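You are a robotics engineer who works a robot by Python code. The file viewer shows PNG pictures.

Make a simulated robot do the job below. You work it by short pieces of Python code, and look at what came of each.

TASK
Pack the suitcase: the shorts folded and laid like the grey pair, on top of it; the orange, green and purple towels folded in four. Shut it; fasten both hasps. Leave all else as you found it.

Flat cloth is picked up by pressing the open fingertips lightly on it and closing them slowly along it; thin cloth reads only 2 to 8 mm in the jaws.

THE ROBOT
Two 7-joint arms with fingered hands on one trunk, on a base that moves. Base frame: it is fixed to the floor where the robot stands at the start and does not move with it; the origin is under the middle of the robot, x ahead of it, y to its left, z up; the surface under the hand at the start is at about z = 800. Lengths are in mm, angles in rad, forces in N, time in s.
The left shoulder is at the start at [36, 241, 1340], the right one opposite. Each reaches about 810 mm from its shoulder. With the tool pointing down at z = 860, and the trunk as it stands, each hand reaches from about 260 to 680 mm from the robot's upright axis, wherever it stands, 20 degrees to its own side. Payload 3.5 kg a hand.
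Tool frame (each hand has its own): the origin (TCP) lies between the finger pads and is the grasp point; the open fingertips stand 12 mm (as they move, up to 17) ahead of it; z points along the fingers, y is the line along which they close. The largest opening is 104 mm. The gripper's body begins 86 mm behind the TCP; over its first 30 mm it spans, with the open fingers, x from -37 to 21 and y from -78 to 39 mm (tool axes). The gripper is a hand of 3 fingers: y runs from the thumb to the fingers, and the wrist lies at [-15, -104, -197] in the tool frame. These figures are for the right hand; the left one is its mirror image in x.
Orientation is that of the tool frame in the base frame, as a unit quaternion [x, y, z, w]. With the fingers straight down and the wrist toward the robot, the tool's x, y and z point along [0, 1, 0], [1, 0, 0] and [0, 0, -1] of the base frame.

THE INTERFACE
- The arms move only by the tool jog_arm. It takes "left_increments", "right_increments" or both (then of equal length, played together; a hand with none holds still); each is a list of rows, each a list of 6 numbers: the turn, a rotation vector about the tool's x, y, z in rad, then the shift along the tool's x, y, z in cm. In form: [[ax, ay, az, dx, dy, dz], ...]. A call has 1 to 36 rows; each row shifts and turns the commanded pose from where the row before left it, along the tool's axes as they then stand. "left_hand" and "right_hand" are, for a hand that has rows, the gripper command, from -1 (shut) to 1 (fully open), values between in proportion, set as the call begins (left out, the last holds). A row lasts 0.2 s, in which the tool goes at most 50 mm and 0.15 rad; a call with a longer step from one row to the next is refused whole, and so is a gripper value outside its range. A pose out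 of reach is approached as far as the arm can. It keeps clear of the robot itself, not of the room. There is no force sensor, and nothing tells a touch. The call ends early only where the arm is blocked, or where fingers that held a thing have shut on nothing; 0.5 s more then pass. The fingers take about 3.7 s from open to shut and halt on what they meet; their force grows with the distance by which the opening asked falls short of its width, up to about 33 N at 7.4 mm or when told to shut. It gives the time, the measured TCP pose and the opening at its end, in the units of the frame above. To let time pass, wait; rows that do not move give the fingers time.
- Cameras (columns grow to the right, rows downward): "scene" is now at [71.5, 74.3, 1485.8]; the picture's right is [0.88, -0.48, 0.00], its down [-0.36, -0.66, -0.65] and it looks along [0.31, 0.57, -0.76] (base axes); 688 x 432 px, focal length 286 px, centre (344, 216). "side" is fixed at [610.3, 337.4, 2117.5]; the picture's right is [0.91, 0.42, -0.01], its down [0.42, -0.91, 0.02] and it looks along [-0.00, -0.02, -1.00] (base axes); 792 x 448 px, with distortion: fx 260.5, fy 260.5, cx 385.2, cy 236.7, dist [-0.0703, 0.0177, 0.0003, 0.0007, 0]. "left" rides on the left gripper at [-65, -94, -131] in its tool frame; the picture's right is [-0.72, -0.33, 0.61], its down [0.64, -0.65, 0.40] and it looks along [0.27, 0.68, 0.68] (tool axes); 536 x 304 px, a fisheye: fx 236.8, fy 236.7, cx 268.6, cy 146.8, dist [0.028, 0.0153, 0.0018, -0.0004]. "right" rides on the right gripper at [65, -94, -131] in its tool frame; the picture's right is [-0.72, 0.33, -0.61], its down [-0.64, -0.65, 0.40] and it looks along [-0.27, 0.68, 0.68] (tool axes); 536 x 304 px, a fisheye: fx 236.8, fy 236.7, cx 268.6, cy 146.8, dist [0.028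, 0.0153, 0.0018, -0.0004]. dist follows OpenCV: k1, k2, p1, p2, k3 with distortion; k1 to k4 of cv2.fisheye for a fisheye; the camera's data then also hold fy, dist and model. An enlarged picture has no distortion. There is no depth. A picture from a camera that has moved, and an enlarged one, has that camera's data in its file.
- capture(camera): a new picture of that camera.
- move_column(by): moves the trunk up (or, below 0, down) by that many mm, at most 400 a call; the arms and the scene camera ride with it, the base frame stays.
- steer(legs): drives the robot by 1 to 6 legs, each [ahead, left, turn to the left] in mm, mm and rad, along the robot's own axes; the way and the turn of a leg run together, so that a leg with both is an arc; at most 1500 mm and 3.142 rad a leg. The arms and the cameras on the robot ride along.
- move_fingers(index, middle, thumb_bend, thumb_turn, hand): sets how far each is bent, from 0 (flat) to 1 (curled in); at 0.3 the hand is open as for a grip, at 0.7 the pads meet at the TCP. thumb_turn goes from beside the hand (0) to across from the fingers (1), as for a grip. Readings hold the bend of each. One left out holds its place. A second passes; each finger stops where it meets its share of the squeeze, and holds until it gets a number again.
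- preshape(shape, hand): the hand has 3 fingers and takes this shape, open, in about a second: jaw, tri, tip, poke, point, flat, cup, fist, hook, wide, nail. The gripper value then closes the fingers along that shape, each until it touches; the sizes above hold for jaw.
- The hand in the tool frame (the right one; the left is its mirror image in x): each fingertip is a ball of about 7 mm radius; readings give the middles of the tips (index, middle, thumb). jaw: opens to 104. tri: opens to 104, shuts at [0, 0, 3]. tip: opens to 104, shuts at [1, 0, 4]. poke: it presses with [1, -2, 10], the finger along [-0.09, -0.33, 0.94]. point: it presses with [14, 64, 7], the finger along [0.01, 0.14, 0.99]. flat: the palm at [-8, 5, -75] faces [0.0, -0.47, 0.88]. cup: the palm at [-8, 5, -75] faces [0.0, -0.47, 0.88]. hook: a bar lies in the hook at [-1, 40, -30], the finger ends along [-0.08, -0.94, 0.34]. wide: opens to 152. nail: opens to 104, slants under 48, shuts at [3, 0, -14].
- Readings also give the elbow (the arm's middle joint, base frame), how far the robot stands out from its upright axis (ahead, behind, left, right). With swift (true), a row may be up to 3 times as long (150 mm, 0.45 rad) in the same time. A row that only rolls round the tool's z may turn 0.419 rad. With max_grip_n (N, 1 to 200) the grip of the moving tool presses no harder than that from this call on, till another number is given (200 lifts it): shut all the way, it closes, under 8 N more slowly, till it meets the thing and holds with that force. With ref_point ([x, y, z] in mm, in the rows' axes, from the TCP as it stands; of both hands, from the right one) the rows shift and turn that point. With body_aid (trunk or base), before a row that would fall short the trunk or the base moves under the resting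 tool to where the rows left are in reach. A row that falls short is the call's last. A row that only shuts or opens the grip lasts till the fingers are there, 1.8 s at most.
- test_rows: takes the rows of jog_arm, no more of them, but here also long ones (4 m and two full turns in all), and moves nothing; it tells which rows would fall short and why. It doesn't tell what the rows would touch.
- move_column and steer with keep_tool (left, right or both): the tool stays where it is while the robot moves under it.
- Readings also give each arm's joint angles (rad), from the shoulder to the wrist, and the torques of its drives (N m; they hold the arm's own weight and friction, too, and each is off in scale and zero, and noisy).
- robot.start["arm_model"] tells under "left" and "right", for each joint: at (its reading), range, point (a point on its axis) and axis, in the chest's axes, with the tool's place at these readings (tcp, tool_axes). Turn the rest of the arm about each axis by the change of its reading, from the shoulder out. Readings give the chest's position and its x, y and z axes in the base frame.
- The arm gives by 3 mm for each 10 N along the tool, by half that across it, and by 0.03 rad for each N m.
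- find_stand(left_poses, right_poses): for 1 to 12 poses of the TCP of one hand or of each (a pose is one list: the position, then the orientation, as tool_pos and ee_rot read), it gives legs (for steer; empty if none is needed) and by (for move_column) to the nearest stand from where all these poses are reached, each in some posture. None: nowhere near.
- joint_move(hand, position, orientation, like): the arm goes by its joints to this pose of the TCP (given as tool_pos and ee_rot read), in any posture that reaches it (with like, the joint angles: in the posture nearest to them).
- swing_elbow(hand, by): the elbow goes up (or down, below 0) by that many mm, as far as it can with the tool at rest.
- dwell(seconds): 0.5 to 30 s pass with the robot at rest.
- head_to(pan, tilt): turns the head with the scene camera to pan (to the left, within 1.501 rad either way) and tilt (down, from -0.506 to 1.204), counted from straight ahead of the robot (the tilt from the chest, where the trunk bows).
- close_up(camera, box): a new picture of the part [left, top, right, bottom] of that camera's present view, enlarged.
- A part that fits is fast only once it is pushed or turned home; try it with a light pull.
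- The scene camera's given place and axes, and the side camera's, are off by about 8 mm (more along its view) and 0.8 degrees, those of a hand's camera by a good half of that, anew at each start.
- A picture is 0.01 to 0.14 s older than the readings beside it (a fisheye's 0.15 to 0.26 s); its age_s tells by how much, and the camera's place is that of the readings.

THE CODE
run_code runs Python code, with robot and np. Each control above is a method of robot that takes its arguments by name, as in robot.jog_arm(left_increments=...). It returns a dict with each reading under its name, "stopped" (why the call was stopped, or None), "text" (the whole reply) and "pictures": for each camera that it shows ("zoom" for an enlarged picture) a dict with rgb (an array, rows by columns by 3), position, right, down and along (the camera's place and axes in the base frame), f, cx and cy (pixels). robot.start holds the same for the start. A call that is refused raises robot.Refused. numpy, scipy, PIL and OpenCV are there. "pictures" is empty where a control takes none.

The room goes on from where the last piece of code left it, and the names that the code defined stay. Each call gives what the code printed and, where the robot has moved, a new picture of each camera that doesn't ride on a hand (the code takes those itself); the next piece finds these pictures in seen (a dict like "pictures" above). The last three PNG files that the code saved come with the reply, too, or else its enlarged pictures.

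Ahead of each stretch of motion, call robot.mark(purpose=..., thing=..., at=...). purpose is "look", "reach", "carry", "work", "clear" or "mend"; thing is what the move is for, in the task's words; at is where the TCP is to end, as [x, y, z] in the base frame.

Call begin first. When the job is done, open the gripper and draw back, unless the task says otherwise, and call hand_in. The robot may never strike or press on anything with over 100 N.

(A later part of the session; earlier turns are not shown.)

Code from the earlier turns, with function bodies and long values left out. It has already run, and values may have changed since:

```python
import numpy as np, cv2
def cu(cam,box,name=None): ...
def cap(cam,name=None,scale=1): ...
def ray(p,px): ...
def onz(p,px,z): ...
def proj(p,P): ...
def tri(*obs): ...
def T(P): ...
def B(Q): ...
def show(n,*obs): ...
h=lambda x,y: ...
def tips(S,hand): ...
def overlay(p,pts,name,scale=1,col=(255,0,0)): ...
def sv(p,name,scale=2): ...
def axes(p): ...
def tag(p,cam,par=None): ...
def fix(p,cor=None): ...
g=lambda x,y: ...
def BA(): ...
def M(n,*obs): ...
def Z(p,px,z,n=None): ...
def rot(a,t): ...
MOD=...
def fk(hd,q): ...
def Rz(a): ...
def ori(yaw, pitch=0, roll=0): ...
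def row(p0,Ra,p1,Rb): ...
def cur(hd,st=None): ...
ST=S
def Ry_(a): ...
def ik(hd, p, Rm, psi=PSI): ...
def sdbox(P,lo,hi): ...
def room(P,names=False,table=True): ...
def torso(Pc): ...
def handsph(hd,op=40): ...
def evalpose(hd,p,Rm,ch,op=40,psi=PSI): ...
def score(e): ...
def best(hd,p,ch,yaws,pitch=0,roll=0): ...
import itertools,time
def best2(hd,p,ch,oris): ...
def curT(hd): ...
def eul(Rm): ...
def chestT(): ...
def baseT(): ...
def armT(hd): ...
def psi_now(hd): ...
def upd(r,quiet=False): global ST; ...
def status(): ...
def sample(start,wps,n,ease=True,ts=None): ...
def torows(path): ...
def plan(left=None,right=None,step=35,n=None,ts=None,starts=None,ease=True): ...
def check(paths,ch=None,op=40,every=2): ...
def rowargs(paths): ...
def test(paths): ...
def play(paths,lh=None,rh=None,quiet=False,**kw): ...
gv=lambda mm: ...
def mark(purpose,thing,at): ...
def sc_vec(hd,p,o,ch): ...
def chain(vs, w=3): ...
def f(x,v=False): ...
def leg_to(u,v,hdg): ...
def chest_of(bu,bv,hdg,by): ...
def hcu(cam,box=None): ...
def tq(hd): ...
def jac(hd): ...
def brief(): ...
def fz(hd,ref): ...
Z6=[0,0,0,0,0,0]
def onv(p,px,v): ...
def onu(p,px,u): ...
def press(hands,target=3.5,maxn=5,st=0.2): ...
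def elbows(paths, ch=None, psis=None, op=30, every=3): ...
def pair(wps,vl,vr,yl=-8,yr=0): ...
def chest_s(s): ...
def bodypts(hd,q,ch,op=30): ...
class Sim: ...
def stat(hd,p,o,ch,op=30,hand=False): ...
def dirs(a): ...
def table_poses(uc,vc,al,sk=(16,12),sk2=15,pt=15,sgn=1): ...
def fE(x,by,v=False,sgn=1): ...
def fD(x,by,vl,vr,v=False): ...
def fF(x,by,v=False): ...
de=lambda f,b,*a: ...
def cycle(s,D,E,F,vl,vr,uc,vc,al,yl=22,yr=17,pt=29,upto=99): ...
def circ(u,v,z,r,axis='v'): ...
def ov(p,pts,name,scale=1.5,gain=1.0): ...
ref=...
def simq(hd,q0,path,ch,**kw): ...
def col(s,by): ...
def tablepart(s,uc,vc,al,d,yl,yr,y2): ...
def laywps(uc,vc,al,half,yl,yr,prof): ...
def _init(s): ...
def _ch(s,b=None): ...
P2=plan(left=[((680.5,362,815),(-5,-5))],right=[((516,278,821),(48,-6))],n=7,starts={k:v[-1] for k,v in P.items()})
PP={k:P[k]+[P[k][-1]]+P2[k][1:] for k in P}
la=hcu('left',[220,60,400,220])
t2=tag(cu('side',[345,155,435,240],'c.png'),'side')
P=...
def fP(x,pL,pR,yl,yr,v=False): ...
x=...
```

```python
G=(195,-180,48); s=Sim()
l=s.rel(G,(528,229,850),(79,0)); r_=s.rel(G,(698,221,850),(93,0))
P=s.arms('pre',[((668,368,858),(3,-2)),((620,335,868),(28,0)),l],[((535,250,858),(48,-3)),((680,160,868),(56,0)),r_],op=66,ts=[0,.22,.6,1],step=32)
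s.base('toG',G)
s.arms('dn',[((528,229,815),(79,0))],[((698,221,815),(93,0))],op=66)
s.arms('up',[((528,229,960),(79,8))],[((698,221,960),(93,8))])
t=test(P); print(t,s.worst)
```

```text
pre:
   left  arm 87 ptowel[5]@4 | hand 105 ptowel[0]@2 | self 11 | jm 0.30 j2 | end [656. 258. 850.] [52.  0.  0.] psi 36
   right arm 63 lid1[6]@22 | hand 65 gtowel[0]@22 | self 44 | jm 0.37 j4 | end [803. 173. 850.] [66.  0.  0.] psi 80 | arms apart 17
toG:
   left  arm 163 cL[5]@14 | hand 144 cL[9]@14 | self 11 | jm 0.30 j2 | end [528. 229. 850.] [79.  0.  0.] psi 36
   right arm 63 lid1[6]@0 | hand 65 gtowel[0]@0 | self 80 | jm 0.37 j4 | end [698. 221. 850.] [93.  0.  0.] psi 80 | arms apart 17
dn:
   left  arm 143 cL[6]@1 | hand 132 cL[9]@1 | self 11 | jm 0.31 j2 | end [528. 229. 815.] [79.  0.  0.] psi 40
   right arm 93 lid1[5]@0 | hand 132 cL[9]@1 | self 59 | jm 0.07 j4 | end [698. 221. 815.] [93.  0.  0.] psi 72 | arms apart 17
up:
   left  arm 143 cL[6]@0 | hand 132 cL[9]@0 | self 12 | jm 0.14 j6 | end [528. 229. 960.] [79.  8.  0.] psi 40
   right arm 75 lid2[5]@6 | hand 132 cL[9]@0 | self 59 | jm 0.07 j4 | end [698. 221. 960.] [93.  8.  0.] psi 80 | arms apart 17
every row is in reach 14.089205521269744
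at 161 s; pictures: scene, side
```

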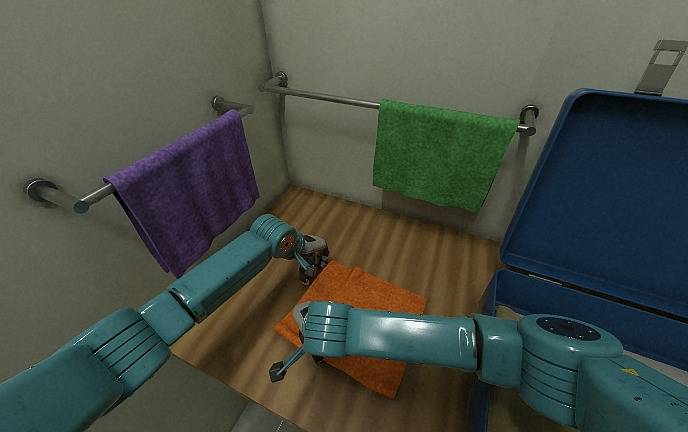

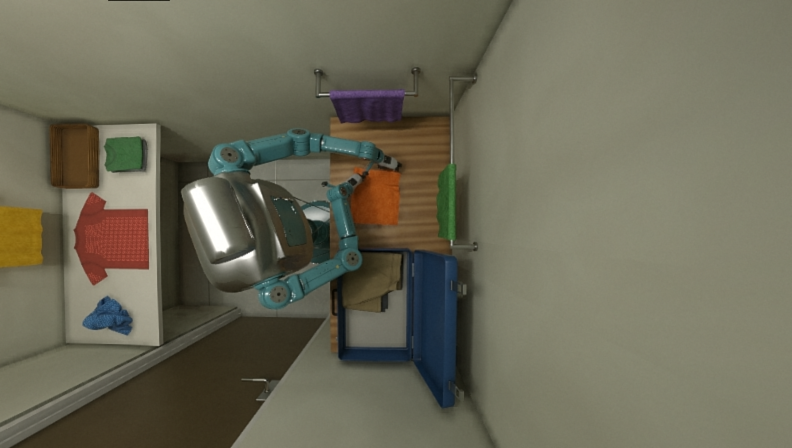

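```python
G=(193,-158,48); s=Sim()
l=s.rel(G,(528,229,850),(79,0)); r_=s.rel(G,(698,221,850),(93,0))
P=s.arms('pre',[((668,368,858),(3,-2)),((615,335,868),(28,0)),l],[((535,250,858),(48,-3)),((675,155,868),(56,0)),r_],op=66,ts=[0,.22,.6,1],step=34)
s.base('toG',G)
s.arms('dn',[((528,229,815),(79,0))],[((698,221,815),(93,0))],op=66)
t=test(P); print(t,s.worst)
if t.startswith('every'):
    mark('reach','the orange towel',(528,229,850))
    play(P,lh=gv(66),rh=gv(66),quiet=True)
    if not ST['stopped']: upd(robot.steer(legs=[leg_to(*G)]))
    t2=tag(cu('side',[345,155,435,240],'c.png'),'side')
    s1=tag(cu('scene',[260,200,460,360],'a.png'),'scene')
    ra=hcu('right',[40,20,400,304]); sv(ra,'b.png',1.5)
```

```text
pre:
   left  arm 87 ptowel[5]@4 | hand 105 ptowel[0]@2 | self 9 | jm 0.30 j2 | end [647. 237. 850.] [52.  0.  0.] psi 40
   right arm 45 lid1[6]@21 | hand 73 gtowel[0]@21 | self 44 | jm 0.45 j2 | end [795. 153. 850.] [66.  0.  0.] psi 84 | arms apart 17
toG:
   left  arm 163 cL[6]@14 | hand 144 cL[9]@14 | self 9 | jm 0.30 j2 | end [528. 229. 850.] [79.  0.  0.] psi 40
   right arm 45 lid1[6]@0 | hand 73 gtowel[0]@0 | self 96 | jm 0.56 j4 | end [698. 221. 850.] [93.  0.  0.] psi 84 | arms apart 17
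dn:
   left  arm 143 cL[6]@1 | hand 132 cL[9]@1 | self 10 | jm 0.31 j2 | end [528. 229. 815.] [79.  0.  0.] psi 44
   right arm 86 lid1[5]@0 | hand 132 cL[9]@1 | self 83 | jm 0.38 j4 | end [698. 221. 815.] [93.  0.  0.] psi 80 | arms apart 17
every row is in reach 32.409892103507644
t 168.1 base [ 191.7 -157.8   48. ] chest [ 214.4 -137.1 1261.5] pitch 0.087
  left [525.  229.7 847.2] [79.  -0.1  0.5] op 66.7 elb [ 213.1  145.5 1028.7] psi 40.0 q [0.72, -0.09, -0.95, 1.27, -0.19, -1.64, 1.4]
  right [695.9 222.8 849.5] [93.1 -0.2  0.1] op 66.1 elb [ 640.  -133.2 1138. ] psi 84.0 q [1.22, 0.34, -1.47, 0.86, 1.53, -0.65, -0.39]
b.png (536, 536, 3) 227.1
at 168 s; pictures: scene, side, c.png, a.png, b.png
```

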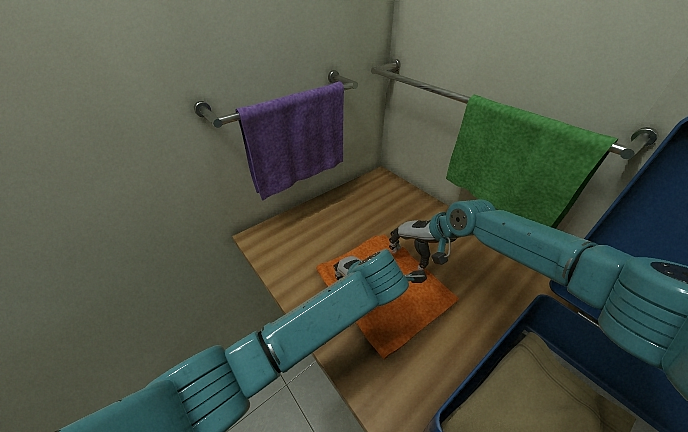

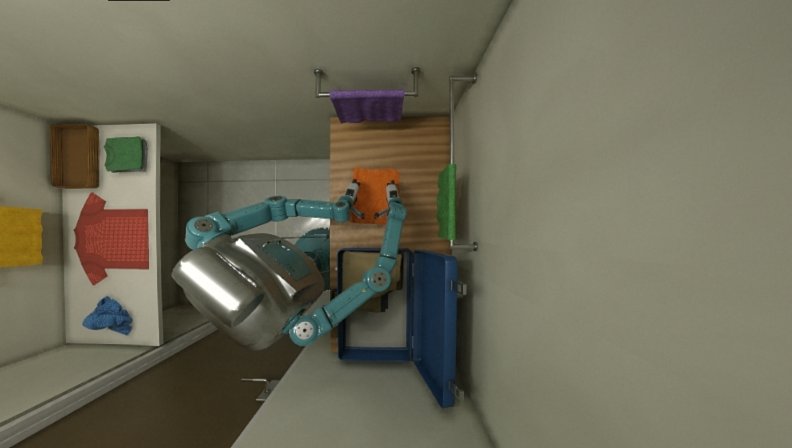

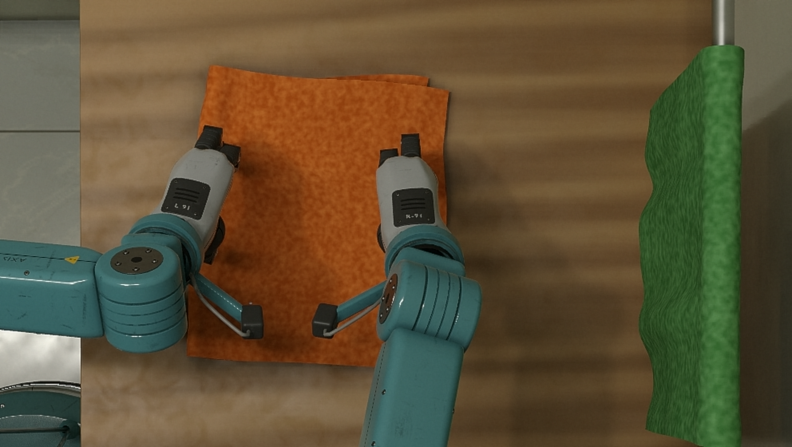

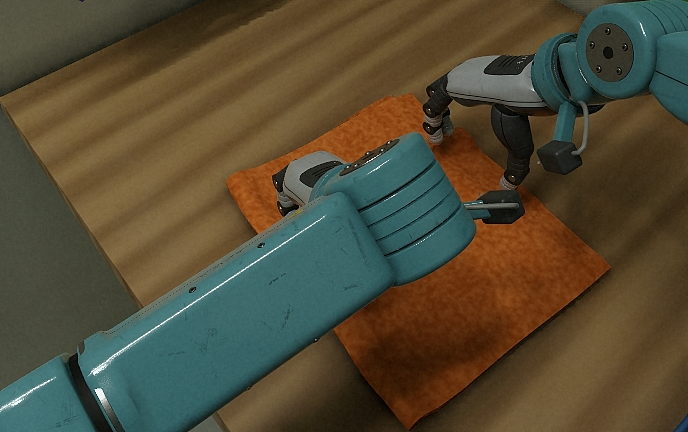

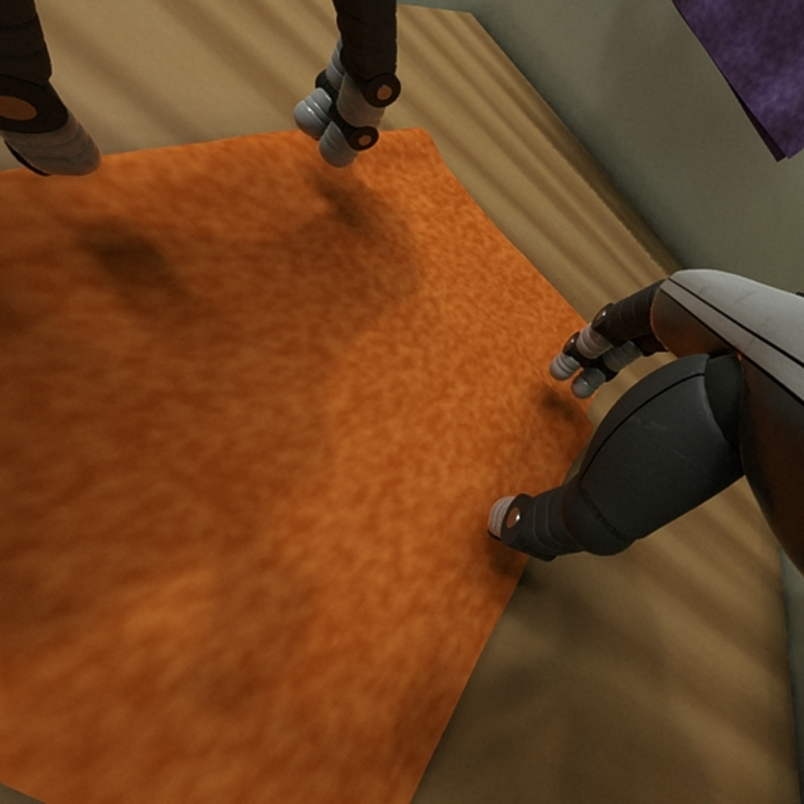

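```python
def pinch(pl,pr,yl,yr,thing,z=816.5,grip=12):
    mark('reach',thing,(*pl,z))
    play(plan(left=[((*pl,828),(yl,0))],right=[((*pr,828),(yr,0))],n=4),quiet=True)
    for hd in MOD: ref[hd]=tq(hd)
    play(plan(left=[((*pl,z),(yl,0))],right=[((*pr,z),(yr,0))],n=3),quiet=True)
    print([ (curT(hd)[0],round(fz(hd,ref[hd]),1)) for hd in MOD])
    press(['left','right'],target=2.5,maxn=3,st=0.15)
    mark('work',thing,(*pl,z))
    upd(robot.jog_arm(left_increments=[Z6]*6,right_increments=[Z6]*6,left_hand=-1,right_hand=-1,max_grip_n=grip),True); brief()
pinch((527,237),(692,225),80,92,'the orange towel')
t2=tag(cu('side',[345,155,435,240],'c.png'),'side')
ra=hcu('right',[40,20,400,304]); sv(ra,'b.png',1.5)
la=hcu('left',[140,20,500,304]); sv(la,'a.png',1.5)
```

```text
[(array([527.4, 237.2, 817.9]), 3.2), (array([692.1, 225. , 817.9]), 2.9)]
left [528.4 236.9 818.7] [80.3  0.2 -0.4] op 0.0 [[-5.6, 3.0, 4.1], [10.8, 4.7, 5.2], [0.1, -17.3, 4.6]] [7.56, -3.69, 2.17, 3.85, -0.12, -0.23, -0.05]
right [691.  225.1 818.5] [92.1  0.1  0.3] op 0.0 [[6.1, 4.0, 4.4], [-12.0, 4.6, 5.0], [-0.5, -14.9, 4.0]] [14.39, 1.95, 4.38, 0.85, -0.14, 0.48, -0.05]
b.png (536, 536, 3) 227.1
a.png (536, 536, 3) 225.1
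at 175 s; pictures: scene, side, c.png, b.png, a.png
```

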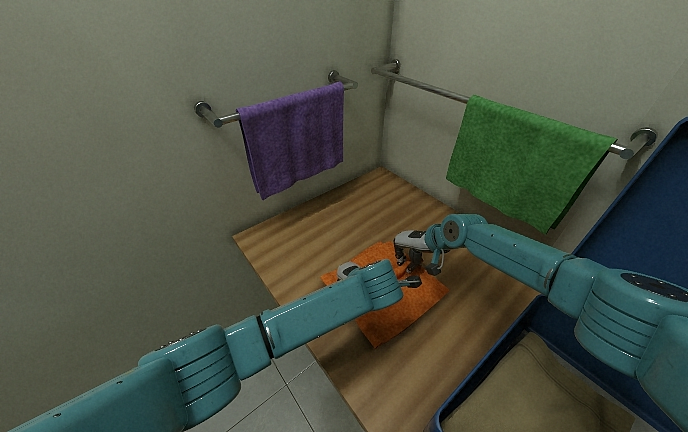

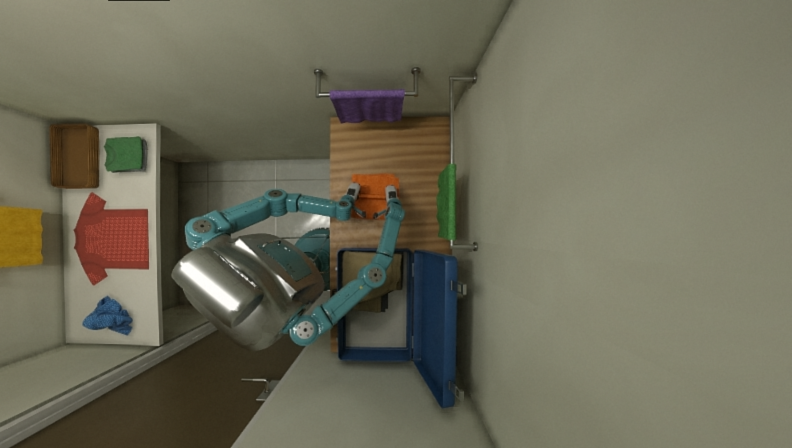

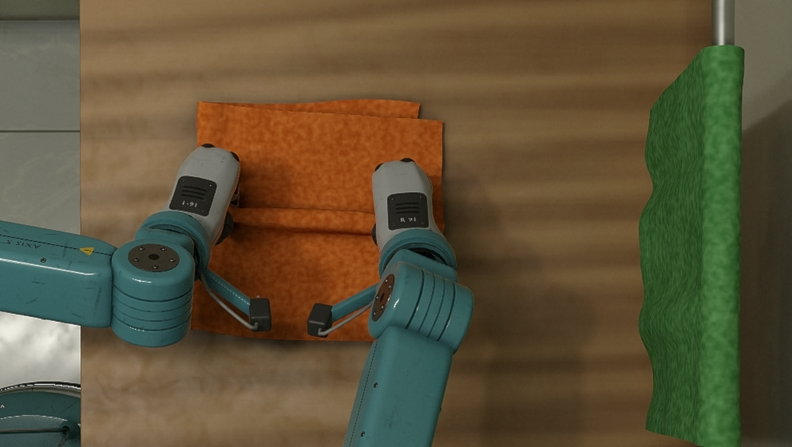

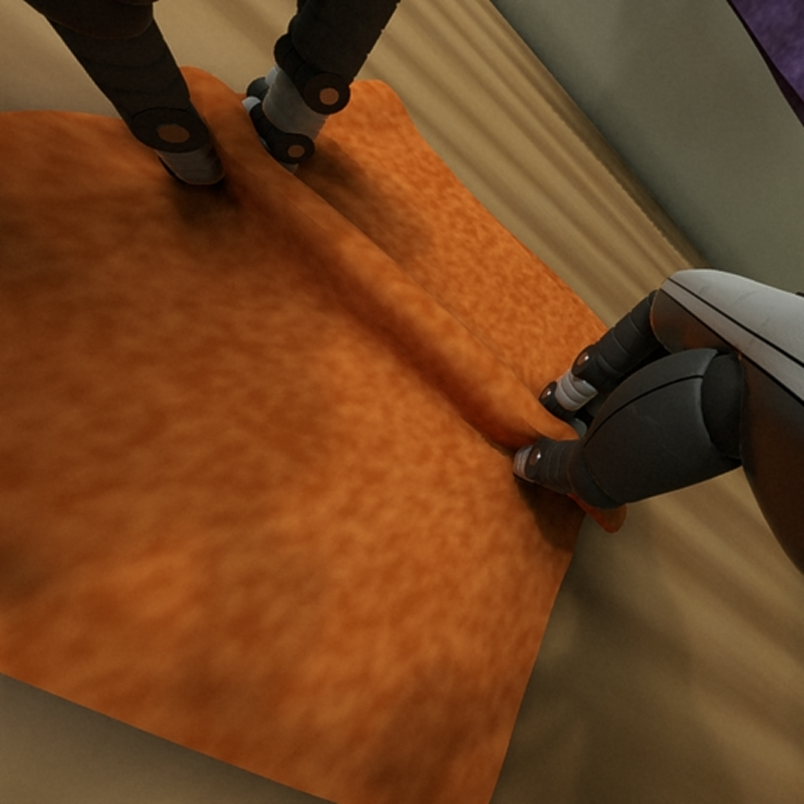

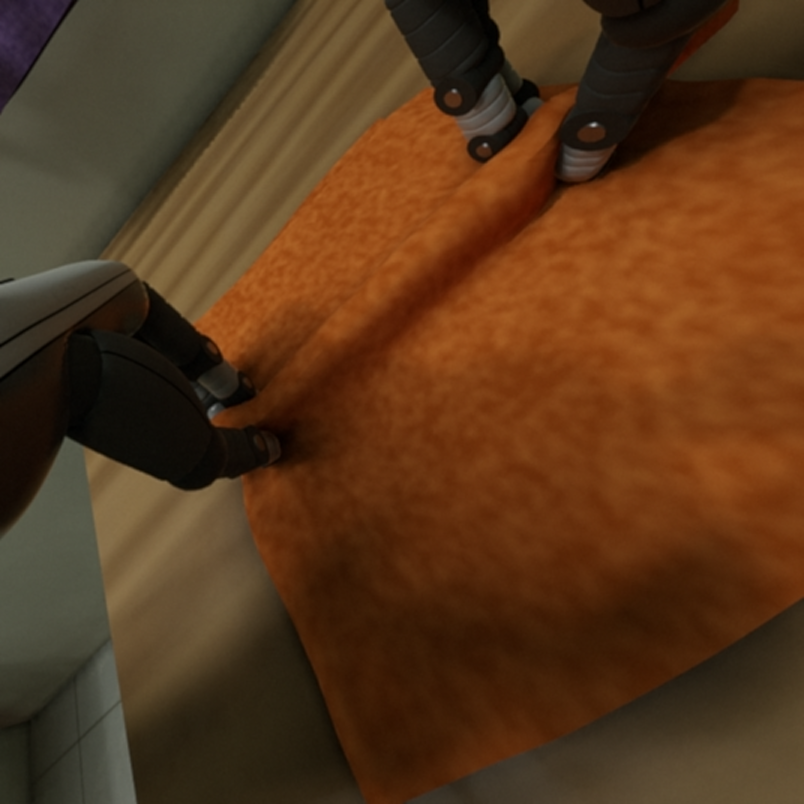

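```python
def relto(s,F,mid,z,al,half,yl,yr,pt):
    a,b=dirs(al); c=np.array([*mid,z],float); return s.rel(F,c+b*half,(yl,pt)),s.rel(F,c-b*half,(yr,pt))
def casewps(ue,vm,half,z0,yl,yr,prof):
    return dict(left=[((ue-d,vm+half,z0+h_),(yl,pt)) for d,h_,pt in prof],right=[((ue-d,vm-half,z0+h_),(yr,pt)) for d,h_,pt in prof])
for F,mid in (((205,-70,-32),(620,-385)),((215,-100,-25),(630,-385))):
    s=Sim(); print(F)
    l,r_=relto(s,F,mid,1068,0,82,-12,-8,22)
    s.arms('up',[((526,232,940),(78,8)),l],[((690,220,940),(88,8)),r_])
    s.base('toF',F)
    s.arms('over',**casewps(760,-417,82,808,-14,-12,[(15,215,18),(-5,140,16)]),ign=('lid1','lid2'))
    s.arms('in',**casewps(760,-417,82,808,-14,-12,[(15,112,16),(55,88,16),(108,24,16)]),ign=('lid1','lid2'))
```

```text
(205, -70, -32)
up:
   left  arm 150 cL[6]@0 | hand 141 cL[9]@0 | self -13 | jm 0.09 j6 | end [ 494.  210. 1068.] [68. 22.  0.] psi 28
   right arm 68 lid2[3]@10 | hand 137 cL[9]@0 | self 86 | jm 0.43 j4 | end [ 655.  181. 1068.] [72. 22.  0.] psi 80 | arms apart 2
toF:
   left  arm 43 cL[3]@13 | hand 119 lid1[5]@10 | self -13 | jm 0.10 j6 | end [ 620. -303. 1068.] [-12.  22.   0.] psi 28
   right arm -66 wallR[3]@13 | hand 33 lid2[5]@7 | self 154 | jm 0.54 j4 | end [ 620. -467. 1068.] [-8. 22.  0.] psi 80 | arms apart 2
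over:
   left  arm 44 cL[3]@0 | hand 37 cB[5]@8 | self -13 | jm 0.10 j6 | end [ 765. -335.  948.] [-14.  16.   0.] psi 28
   right arm -63 wallR[3]@0 | hand 37 cB[5]@8 | self 85 | jm 0.54 j4 | end [ 765. -499.  948.] [-12.  16.   0.] psi 80 | arms apart 1
in:
   left  arm 29 cL[3]@6 | hand 23 cB[5]@1 | self 11 | jm 0.33 j2 | end [ 652. -335.  832.] [-14.  16.   0.] psi 40
   right arm -42 doorh[3]@6 | hand 23 cB[5]@1 | self 85 | jm 0.63 j4 | end [ 652. -499.  832.] [-12.  16.   0.] psi 76 | arms apart 2
(215, -100, -25)
up:
   left  arm 150 cL[6]@0 | hand 141 cL[9]@0 | self -12 | jm 0.09 j6 | end [ 508.  179. 1068.] [61. 22.  0.] psi 32
   right arm 67 lid2[3]@9 | hand 137 cL[9]@0 | self 86 | jm 0.36 j4 | end [ 664.  131. 1068.] [65. 22.  0.] psi 80 | arms apart 2
toF:
   left  arm 45 cL[3]@13 | hand 119 lid1[5]@10 | self -12 | jm 0.11 j6 | end [ 630. -303. 1068.] [-12.  22.   0.] psi 32
   right arm -103 wallR[3]@14 | hand 43 lid2[5]@6 | self 167 | jm 0.36 j4 | end [ 630. -467. 1068.] [-8. 22.  0.] psi 80 | arms apart 2
over:
   left  arm 45 cL[3]@0 | hand 37 cB[5]@8 | self -12 | jm 0.11 j6 | end [ 765. -335.  948.] [-14.  16.   0.] psi 36
   right arm -103 wallR[3]@0 | hand 37 cB[5]@8 | self 116 | jm 0.36 j4 | end [ 765. -499.  948.] [-12.  16.   0.] psi 80 | arms apart 1
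in:
   left  arm 31 cL[3]@6 | hand 23 cB[5]@1 | self 10 | jm 0.33 j2 | end [ 652. -335.  832.] [-14.  16.   0.] psi 44
   right arm -55 wallR[3]@4 | hand 23 cB[5]@1 | self 116 | jm 0.88 j2 | end [ 652. -499.  832.] [-12.  16.   0.] psi 80 | arms apart 2
at 175 s; pictures: none, as the robot has not moved
```

```python
import copy
s0=Sim()
def relpose(s,x,y,z,yaw,pt): return (Rz(np.radians(s.b[2]))@[x,y,0]+[s.b[0],s.b[1],z],ori(s.b[2]+yaw,pt))
Pup=s0.arms('up',[((526,232,940),(76,8)),relpose(s0,512,10,1068,20,26)],[((690,220,940),(88,8)),relpose(s0,606,-126,1068,32,26)],step=30)
res=[]
for F in itertools.product((190,230),(-20,20,60,100),(-48,-40,-32)):
    s=copy.copy(s0); s.v=False; s.worst=999
    s.base('toF',F)
    s.arms('over',**casewps(760,-417,82,808,-18,-12,[(15,215,18),(-5,140,16)]),ign=('lid1','lid2'),n=4)
    s.arms('in',**casewps(760,-417,82,808,-18,-12,[(15,112,16),(55,88,16),(108,24,16)]),ign=('lid1','lid2'),n=4)
    res.append((round(s.worst),F))
res.sort(reverse=True); print(res[:10])
F=res[0][1]; s=copy.copy(s0); s.base('toF',F)
s.arms('over',**casewps(760,-417,82,808,-18,-12,[(15,215,18),(-5,140,16)]),ign=('lid1','lid2'))
_=s.arms('in',**casewps(760,-417,82,808,-18,-12,[(15,112,16),(55,88,16),(108,24,16)]),ign=('lid1','lid2'))
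```

```text
up:
   left  arm 150 cL[6]@0 | hand 141 cL[9]@0 | self 3 | jm 0.09 j6 | end [ 527.  229. 1068.] [68. 26.  0.] psi 40
   right arm 68 lid2[3]@11 | hand 134 lid2[0]@11 | self 86 | jm 0.43 j4 | end [ 691.  208. 1068.] [80. 26.  0.] psi 80 | arms apart 7
[(-15, (230, 20, -32)), (-34, (230, 60, -32)), (-34, (230, -20, -32)), (-34, (230, -20, -40)), (-34, (190, -20, -32)), (-53, (230, 20, -40)), (-57, (190, 20, -32)), (-66, (230, -20, -48)), (-103, (230, 60, -40)), (-108, (190, -20, -40))]
toF:
   left  arm 82 cL[3]@14 | hand 87 lid1[5]@10 | self 4 | jm 0.14 j6 | end [ 669. -243. 1068.] [-12.  26.   0.] psi 40
   right arm -14 doorh[3]@14 | hand -4 lid2[5]@7 | self 154 | jm 0.76 j4 | end [ 677. -408. 1068.] [ 0. 26.  0.] psi 80 | arms apart 21
over:
   left  arm 82 cL[3]@0 | hand 37 cB[5]@8 | self 4 | jm 0.14 j6 | end [ 765. -335.  948.] [-18.  16.   0.] psi 44
   right arm -14 doorh[3]@0 | hand 37 cB[5]@8 | self 98 | jm 0.47 j4 | end [ 765. -499.  948.] [-12.  16.   0.] psi 80 | arms apart 11
in:
   left  arm 51 cF[6]@6 | hand 23 cB[5]@1 | self -4 | jm 0.15 j2 | end [ 652. -335.  832.] [-18.  16.   0.] psi 72
   right arm 23 doorh[3]@5 | hand 23 cB[5]@1 | self 98 | jm 0.47 j4 | end [ 652. -499.  832.] [-12.  16.   0.] psi 76 | arms apart 12
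at 175 s; pictures: none, as the robot has not moved
```

```python
s0=Sim()
Pup=s0.arms('up',[((526,232,940),(76,8)),relpose(s0,500,5,1068,16,28)],[((690,220,940),(88,8)),relpose(s0,590,-133,1068,28,28)],step=30)
s0.swing('right',30)
res=[]
for F in itertools.product((180,205,230),(-80,-50,-20,10),(-40,-32,-24)):
    s=copy.copy(s0); s.v=False; s.worst=999
    s.base('toF',F)
    s.arms('over',**casewps(760,-415,82,808,-20,-12,[(15,215,18),(-5,140,16)]),ign=('lid1','lid2'),n=4)
    s.arms('in',**casewps(760,-415,82,808,-20,-12,[(15,112,16),(55,88,16),(108,24,16)]),ign=('lid1','lid2'),n=4)
    res.append((round(s.worst),F))
res.sort(reverse=True); print(res[:10])
F=res[0][1]; s=copy.copy(s0); s.base('toF',F)
s.arms('over',**casewps(760,-415,82,808,-20,-12,[(15,215,18),(-5,140,16)]),ign=('lid1','lid2'))
_=s.arms('in',**casewps(760,-415,82,808,-20,-12,[(15,112,16),(55,88,16),(108,24,16)]),ign=('lid1','lid2'))
```

```text
up:
   left  arm 150 cL[6]@0 | hand 141 cL[9]@0 | self 9 | jm 0.10 j6 | end [ 523.  216. 1068.] [64. 28.  0.] psi 40
   right arm 67 lid2[3]@11 | hand 135 lid2[0]@10 | self 86 | jm 0.43 j4 | end [ 686.  191. 1068.] [76. 28.  0.] psi 76 | arms apart 7
swing right dz -132.12770629787192
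[(32, (230, -20, -40)), (32, (205, -20, -32)), (30, (230, -20, -32)), (30, (230, -80, -24)), (30, (205, -50, -24)), (28, (230, -50, -24)), (25, (205, 10, -32)), (24, (230, 10, -32)), (22, (205, -20, -24)), (22, (180, -20, -24))]
toF:
   left  arm 56 cL[3]@14 | hand 99 lid1[5]@9 | self 9 | jm 0.16 j6 | end [ 616. -338. 1068.] [-24.  28.   0.] psi 40
   right arm 34 doorh[3]@13 | hand 6 lid2[5]@6 | self 96 | jm 0.64 j4 | end [ 597. -501. 1068.] [-12.  28.   0.] psi 32 | arms apart 23
over:
   left  arm 56 cL[3]@0 | hand 37 cB[5]@9 | self 9 | jm 0.16 j6 | end [ 765. -333.  948.] [-20.  16.   0.] psi 32
   right arm 42 doorh[3]@1 | hand 37 cB[5]@9 | self 40 | jm 0.25 j4 | end [ 765. -497.  948.] [-12.  16.   0.] psi 32 | arms apart 16
in:
   left  arm 33 cL[3]@6 | hand 23 cB[5]@1 | self 12 | jm 0.36 j2 | end [ 652. -333.  832.] [-20.  16.   0.] psi 36
   right arm 44 cF[6]@6 | hand 23 cB[5]@1 | self 40 | jm 0.25 j4 | end [ 652. -497.  832.] [-12.  16.   0.] psi 32 | arms apart 16
at 175 s; pictures: none, as the robot has not moved
```

```python
t=test(Pup); print(t)
if t.startswith('every'):
    mark('carry','the orange towel',Pup['left'][-1][0])
    play(Pup); brief()
    upd(robot.swing_elbow(hand='right',by=-130))
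    F=(205,-25,-32); s=Sim(); s.base('toF',F)
    s1=tag(cu('scene',[260,100,520,320],'a.png'),'scene')
    if s.worst>15 and not ST['stopped']:
        mark('carry','the orange towel',s.pose('left')[0])
        upd(robot.steer(legs=[leg_to(*F)])); brief()
    ra=hcu('right',[40,20,400,304]); sv(ra,'b.png',1.5)
    la=hcu('left',[140,20,500,304]); sv(la,'c.png',1.5)
```

```text
every row is in reach
t 177.5 base [ 191.9 -158.2   48. ] chest [ 214.3 -136.9 1261.1] pitch 0.088
  left [ 522.5  216.5 1064.9] [64.2 27.8  0.4] op 0.0 elb [ 224.1  215.5 1086.7] psi 68.0 q [1.02, 0.05, -1.22, 1.89, -0.27, -2.01, 1.26]
  right [ 686.5  190.9 1067.2] [75.8 28.   0.1] op 0.0 elb [ 698.1 -268.2 1178.2] psi 80.0 q [1.24, 0.84, -1.26, 1.88, 0.58, -0.7, 0.82]
  err left [-0.4  0.  -3.1]
  err right [ 0.8 -0.1 -0.8]
left [ 522.5  216.5 1064.9] [64.2 27.8  0.4] op 0.0 [[-7.9, 3.9, 4.1], [10.8, 4.7, 5.2], [-2.2, -14.3, 4.2]] [8.58, -4.17, 3.62, 3.91, -0.81, 0.01, 0.0]
right [ 686.5  190.9 1067.2] [75.8 28.   0.1] op 0.0 [[6.3, 4.3, 4.6], [-12.0, 4.6, 5.0], [-2.4, -14.8, 4.1]] [13.57, 4.13, 7.99, 2.06, -0.46, 0.49, -0.01]
t 179.4 base [ 191.8 -158.2   48. ] chest [ 214.3 -137.3 1261.9] pitch 0.087
  left [ 522.9  216.3 1065. ] [64.2 27.8  0.4] op 0.0 elb [ 224.   215.1 1087.5] psi 68.0 q [1.02, 0.05, -1.22, 1.88, -0.27, -2.01, 1.26]
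  right [ 686.6  190.8 1066.3] [76.  27.9  0. ] op 0.0 elb [ 614.1 -227.5 1046.7] psi 36.0 q [0.7, 0.44, -0.42, 1.87, 0.59, -1.07, 0.14]
toF:
   left  arm 118 cL[3]@14 | hand 106 lid1[5]@9 | self 49 | jm -0.00 j6 | end [ 632. -286. 1065.] [-16.  28.   0.] psi 68
   right arm 18 doorh[3]@13 | hand 12 lid2[5]@6 | self 105 | jm 0.64 j4 | end [ 635. -452. 1066.] [-4. 28.  0.] psi 36 | arms apart 23
b.png (536, 536, 3) 227.1
c.png (536, 536, 3) 225.1
at 180 s; pictures: scene, side, a.png, b.png, c.png
```

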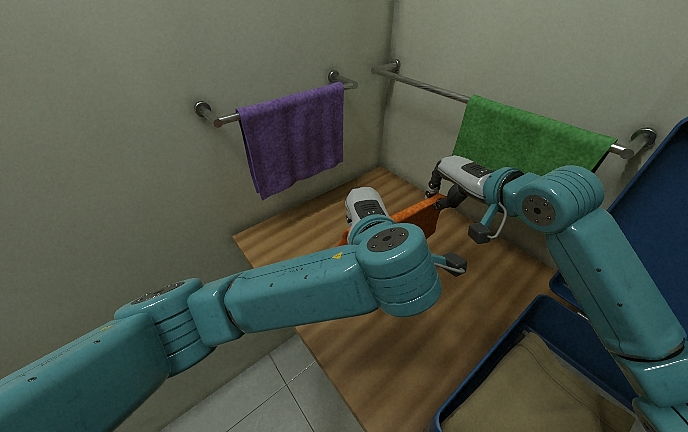

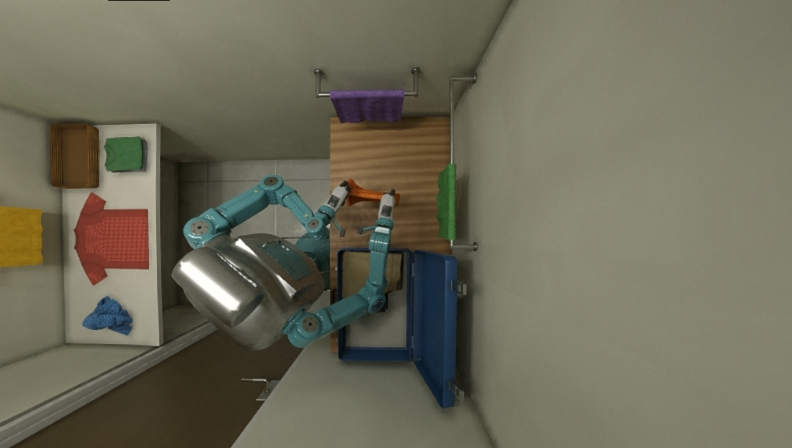

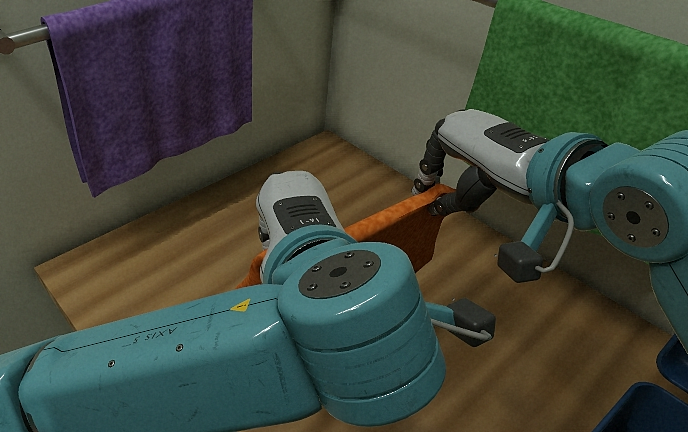

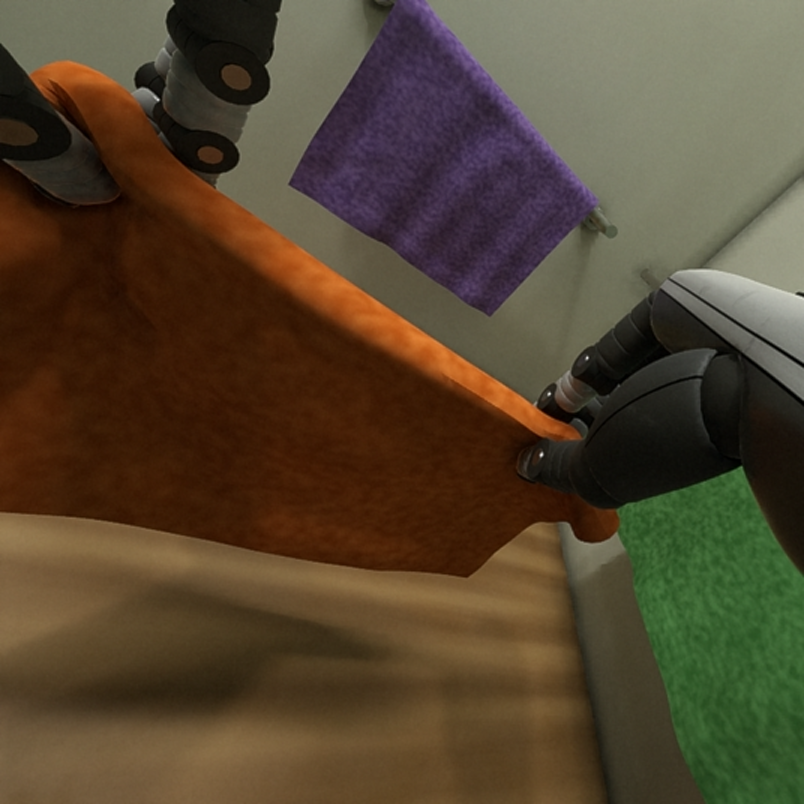

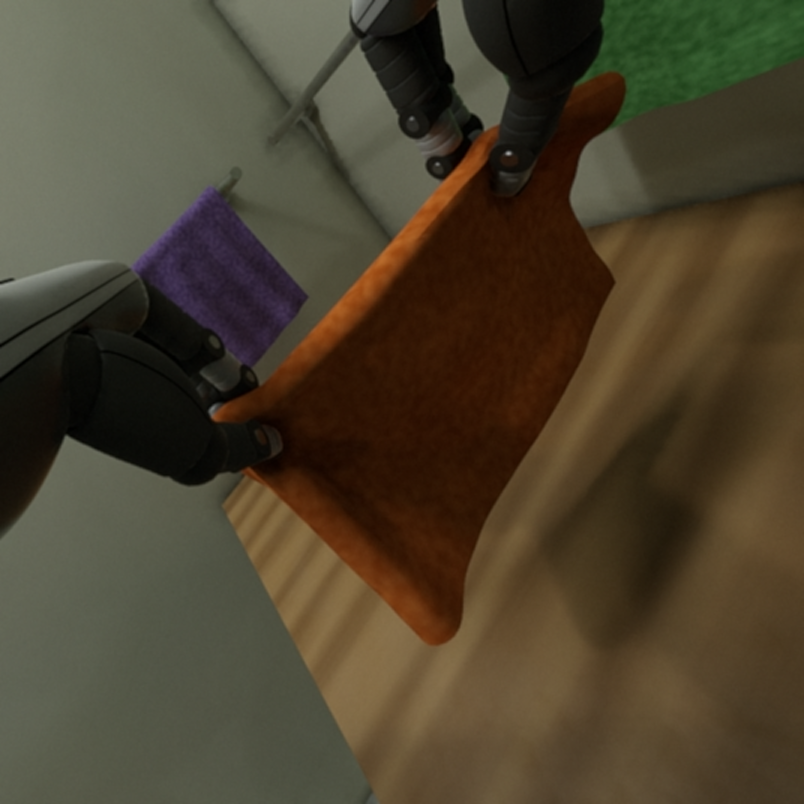

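```python
F=(200,-18,-31); s=Sim(); s.base('toF',F)
mark('carry','the orange towel',s.pose('left')[0])
upd(robot.steer(legs=[leg_to(*F)])); brief()
ra=hcu('right',[40,20,400,304]); sv(ra,'b.png',1.5)
la=hcu('left',[140,20,500,304]); sv(la,'c.png',1.5)
s=Sim()
Pa=s.arms('over',**casewps(760,-415,82,808,-20,-12,[(45,215,22),(-5,140,16)]),ign=('lid1','lid2'),step=28)
Pb=s.arms('in',**casewps(760,-415,82,808,-20,-12,[(15,112,16),(55,88,16),(108,24,16)]),ign=('lid1','lid2'),step=16)
print(test({k:Pa[k]+Pb[k][1:] for k in Pa}))
```

```text
toF:
   left  arm 122 cL[3]@14 | hand 109 lid1[5]@9 | self 49 | jm -0.00 j6 | end [ 631. -271. 1065.] [-15.  28.   0.] psi 68
   right arm 25 doorh[3]@13 | hand 15 lid2[5]@6 | self 105 | jm 0.64 j4 | end [ 637. -437. 1066.] [-3. 28.  0.] psi 36 | arms apart 23
t 183.8 base [201.4 -19.  -30.2] chest [ 227.3  -36.4 1261.8] pitch 0.088
  left [ 636.2 -267.1 1064.9] [-14.2  27.9   0.5] op 0.0 elb [ 573.9   25.2 1087.3] psi 68.0 q [1.02, 0.05, -1.22, 1.88, -0.27, -2.01, 1.26]
  right [ 644.6 -431.8 1066.3] [-2.5 28.   0.1] op 0.0 elb [ 220.1 -446.1 1046.4] psi 36.0 q [0.7, 0.44, -0.43, 1.88, 0.59, -1.07, 0.14]
left [ 636.2 -267.1 1064.9] [-14.2  27.9   0.5] op 0.0 [[-6.7, 3.1, 4.2], [11.3, 1.1, 2.7], [-5.8, -15.3, 3.8]] [8.56, -2.57, 3.96, 4.0, -0.76, -0.16, -0.05]
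right [ 644.6 -431.8 1066.3] [-2.5 28.   0.1] op 0.0 [[6.4, 1.8, 4.2], [-11.9, 5.0, 5.7], [-6.0, -15.5, 4.3]] [12.88, 4.05, 6.07, 3.93, -0.62, 0.91, 0.06]
b.png (536, 536, 3) 227.1
c.png (536, 536, 3) 225.1
over:
   left  arm 77 cL[3]@1 | hand 37 cB[5]@9 | self 15 | jm 0.11 j6 | end [ 765. -333.  948.] [-20.  16.   0.] psi 40
   right arm 23 doorh[3]@1 | hand 37 cB[5]@9 | self 67 | jm 0.49 j4 | end [ 765. -497.  948.] [-12.  16.   0.] psi 32 | arms apart 16
in:
   left  arm 52 cF[6]@14 | hand 20 cB[5]@4 | self 9 | jm 0.27 j2 | end [ 652. -333.  832.] [-20.  16.   0.] psi 56
   right arm 44 cF[6]@14 | hand 20 cB[5]@3 | self 67 | jm 0.49 j4 | end [ 652. -497.  832.] [-12.  16.   0.] psi 32 | arms apart 16
every row is in reach
at 185 s; pictures: scene, side, b.png, c.png
```

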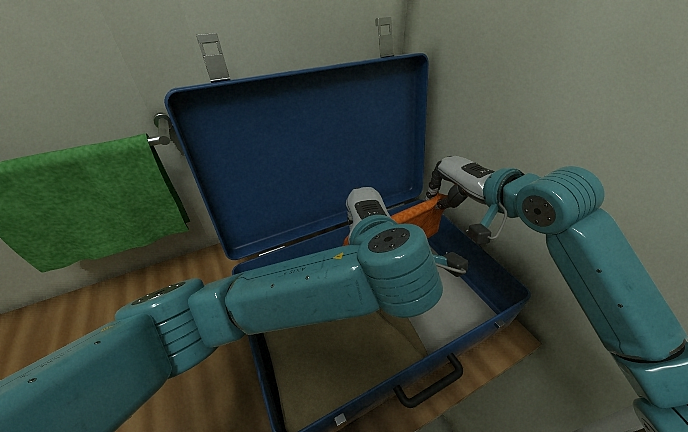

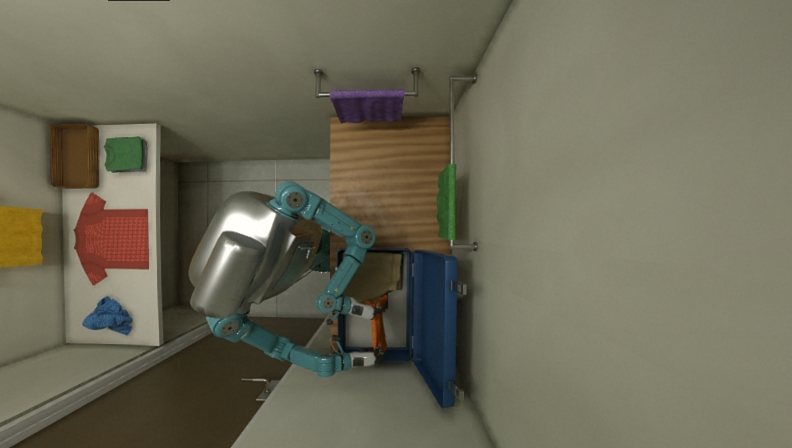

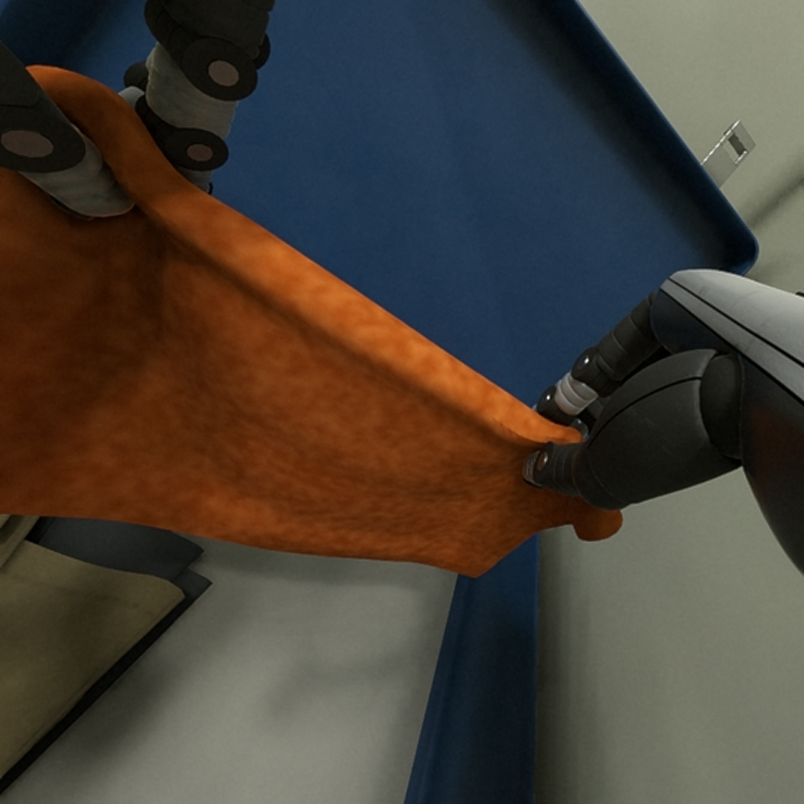

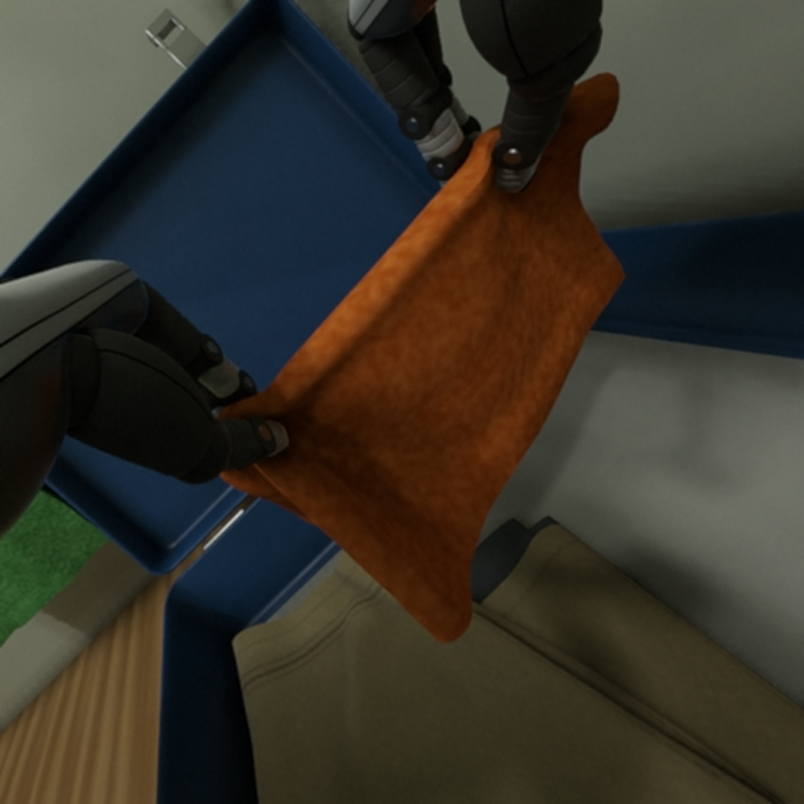

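```python
M('front R corner',(ra,g(477,578)),(la,g(626,275)))
z2=tag(cu('side',[335,280,425,375],'a.png'),'side')
M('crest R end',(ra,g(622,520)),(la,g(615,78)))
for u in (600,615,630): print(onu(la,g(450,641),u))
```

```text
front R corner [ 649.4 -480.5  946.3] [0.7, 0.7]
crest R end [ 623.  -484.4 1060.1] [2.1, 2.1]
[ 600.  -255.   907.9]
[ 615.  -250.1  878.9]
[ 630.  -245.3  849.8]
at 185 s; pictures: a.png
```

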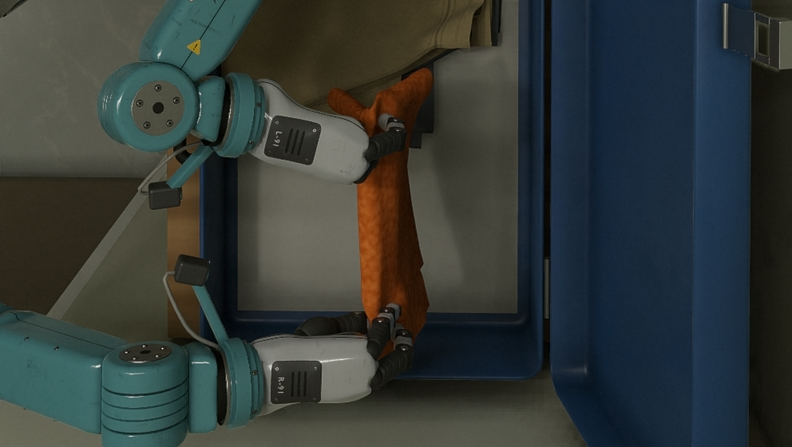

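```python
s=Sim()
Pa=s.arms('over',**casewps(772,-407,82,808,-18,-12,[(45,215,22),(0,138,18)]),ign=('lid1','lid2'),step=28)
Pb=s.arms('in',**casewps(772,-407,82,808,-18,-12,[(18,113,18),(70,98,18),(105,66,18),(136,27,18)]),ign=('lid1','lid2'),step=16)
PP={k:Pa[k]+Pb[k][1:] for k in Pa}; t=test(PP); print(t)
if t.startswith('every'):
    mark('carry','the orange towel',PP['left'][-1][0])
    play(PP); brief()
    z2=tag(cu('side',[335,280,425,375],'a.png'),'side')
    ra=hcu('right',[40,20,400,304]); sv(ra,'b.png',1.5)
    la=hcu('left',[140,20,500,304]); sv(la,'c.png',1.5)
```

```text
over:
   left  arm 77 cL[3]@0 | hand 35 cB[5]@9 | self 17 | jm 0.11 j6 | end [ 772. -325.  946.] [-18.  18.   0.] psi 40
   right arm 24 doorh[3]@1 | hand 35 cB[5]@9 | self 64 | jm 0.49 j2 | end [ 772. -489.  946.] [-12.  18.   0.] psi 32 | arms apart 11
in:
   left  arm 37 cF[6]@15 | hand 15 cB[5]@3 | self 10 | jm 0.29 j2 | end [ 636. -325.  835.] [-18.  18.   0.] psi 59
   right arm 33 cF[6]@15 | hand 16 cB[5]@3 | self 64 | jm 0.49 j2 | end [ 636. -489.  835.] [-12.  18.   0.] psi 32 | arms apart 12
every row is in reach
t 189.7 base [201.6 -18.9 -30.2] chest [ 227.1  -34.7 1261.4] pitch 0.087
  left [ 639.9 -324.1  843.9] [-17.9  18.8   0. ] op 0.0 elb [ 537.1    7.7 1064.2] psi 76.0 q [0.94, -0.06, -1.53, 1.19, -0.12, -1.43, 1.69]
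  right [ 636.  -487.6  836.1] [-11.9  18.2  -0.3] op 0.0 elb [ 203.6 -405.8 1011.2] psi 36.0 q [0.53, 0.35, -0.49, 1.32, 0.45, -0.63, 0.06]
  err left [3.9 0.9 8.9]
  err right [0.  1.4 1.1]
left [ 639.9 -324.1  843.9] [-17.9  18.8   0. ] op 0.0 [[-6.7, 3.1, 4.2], [11.2, 2.4, 3.8], [-5.1, -15.9, 4.4]] [2.17, -5.57, 0.6, 3.57, 2.4, 0.67, -0.11]
right [ 636.  -487.6  836.1] [-11.9  18.2  -0.3] op 0.0 [[5.9, 0.5, 3.8], [-11.9, 4.2, 5.7], [-5.7, -16.2, 3.8]] [12.25, 3.74, 4.66, 4.94, -0.33, 0.68, -0.01]
b.png (536, 536, 3) 227.1
c.png (536, 536, 3) 225.1
at 190 s; pictures: scene, side, a.png, b.png, c.png
```

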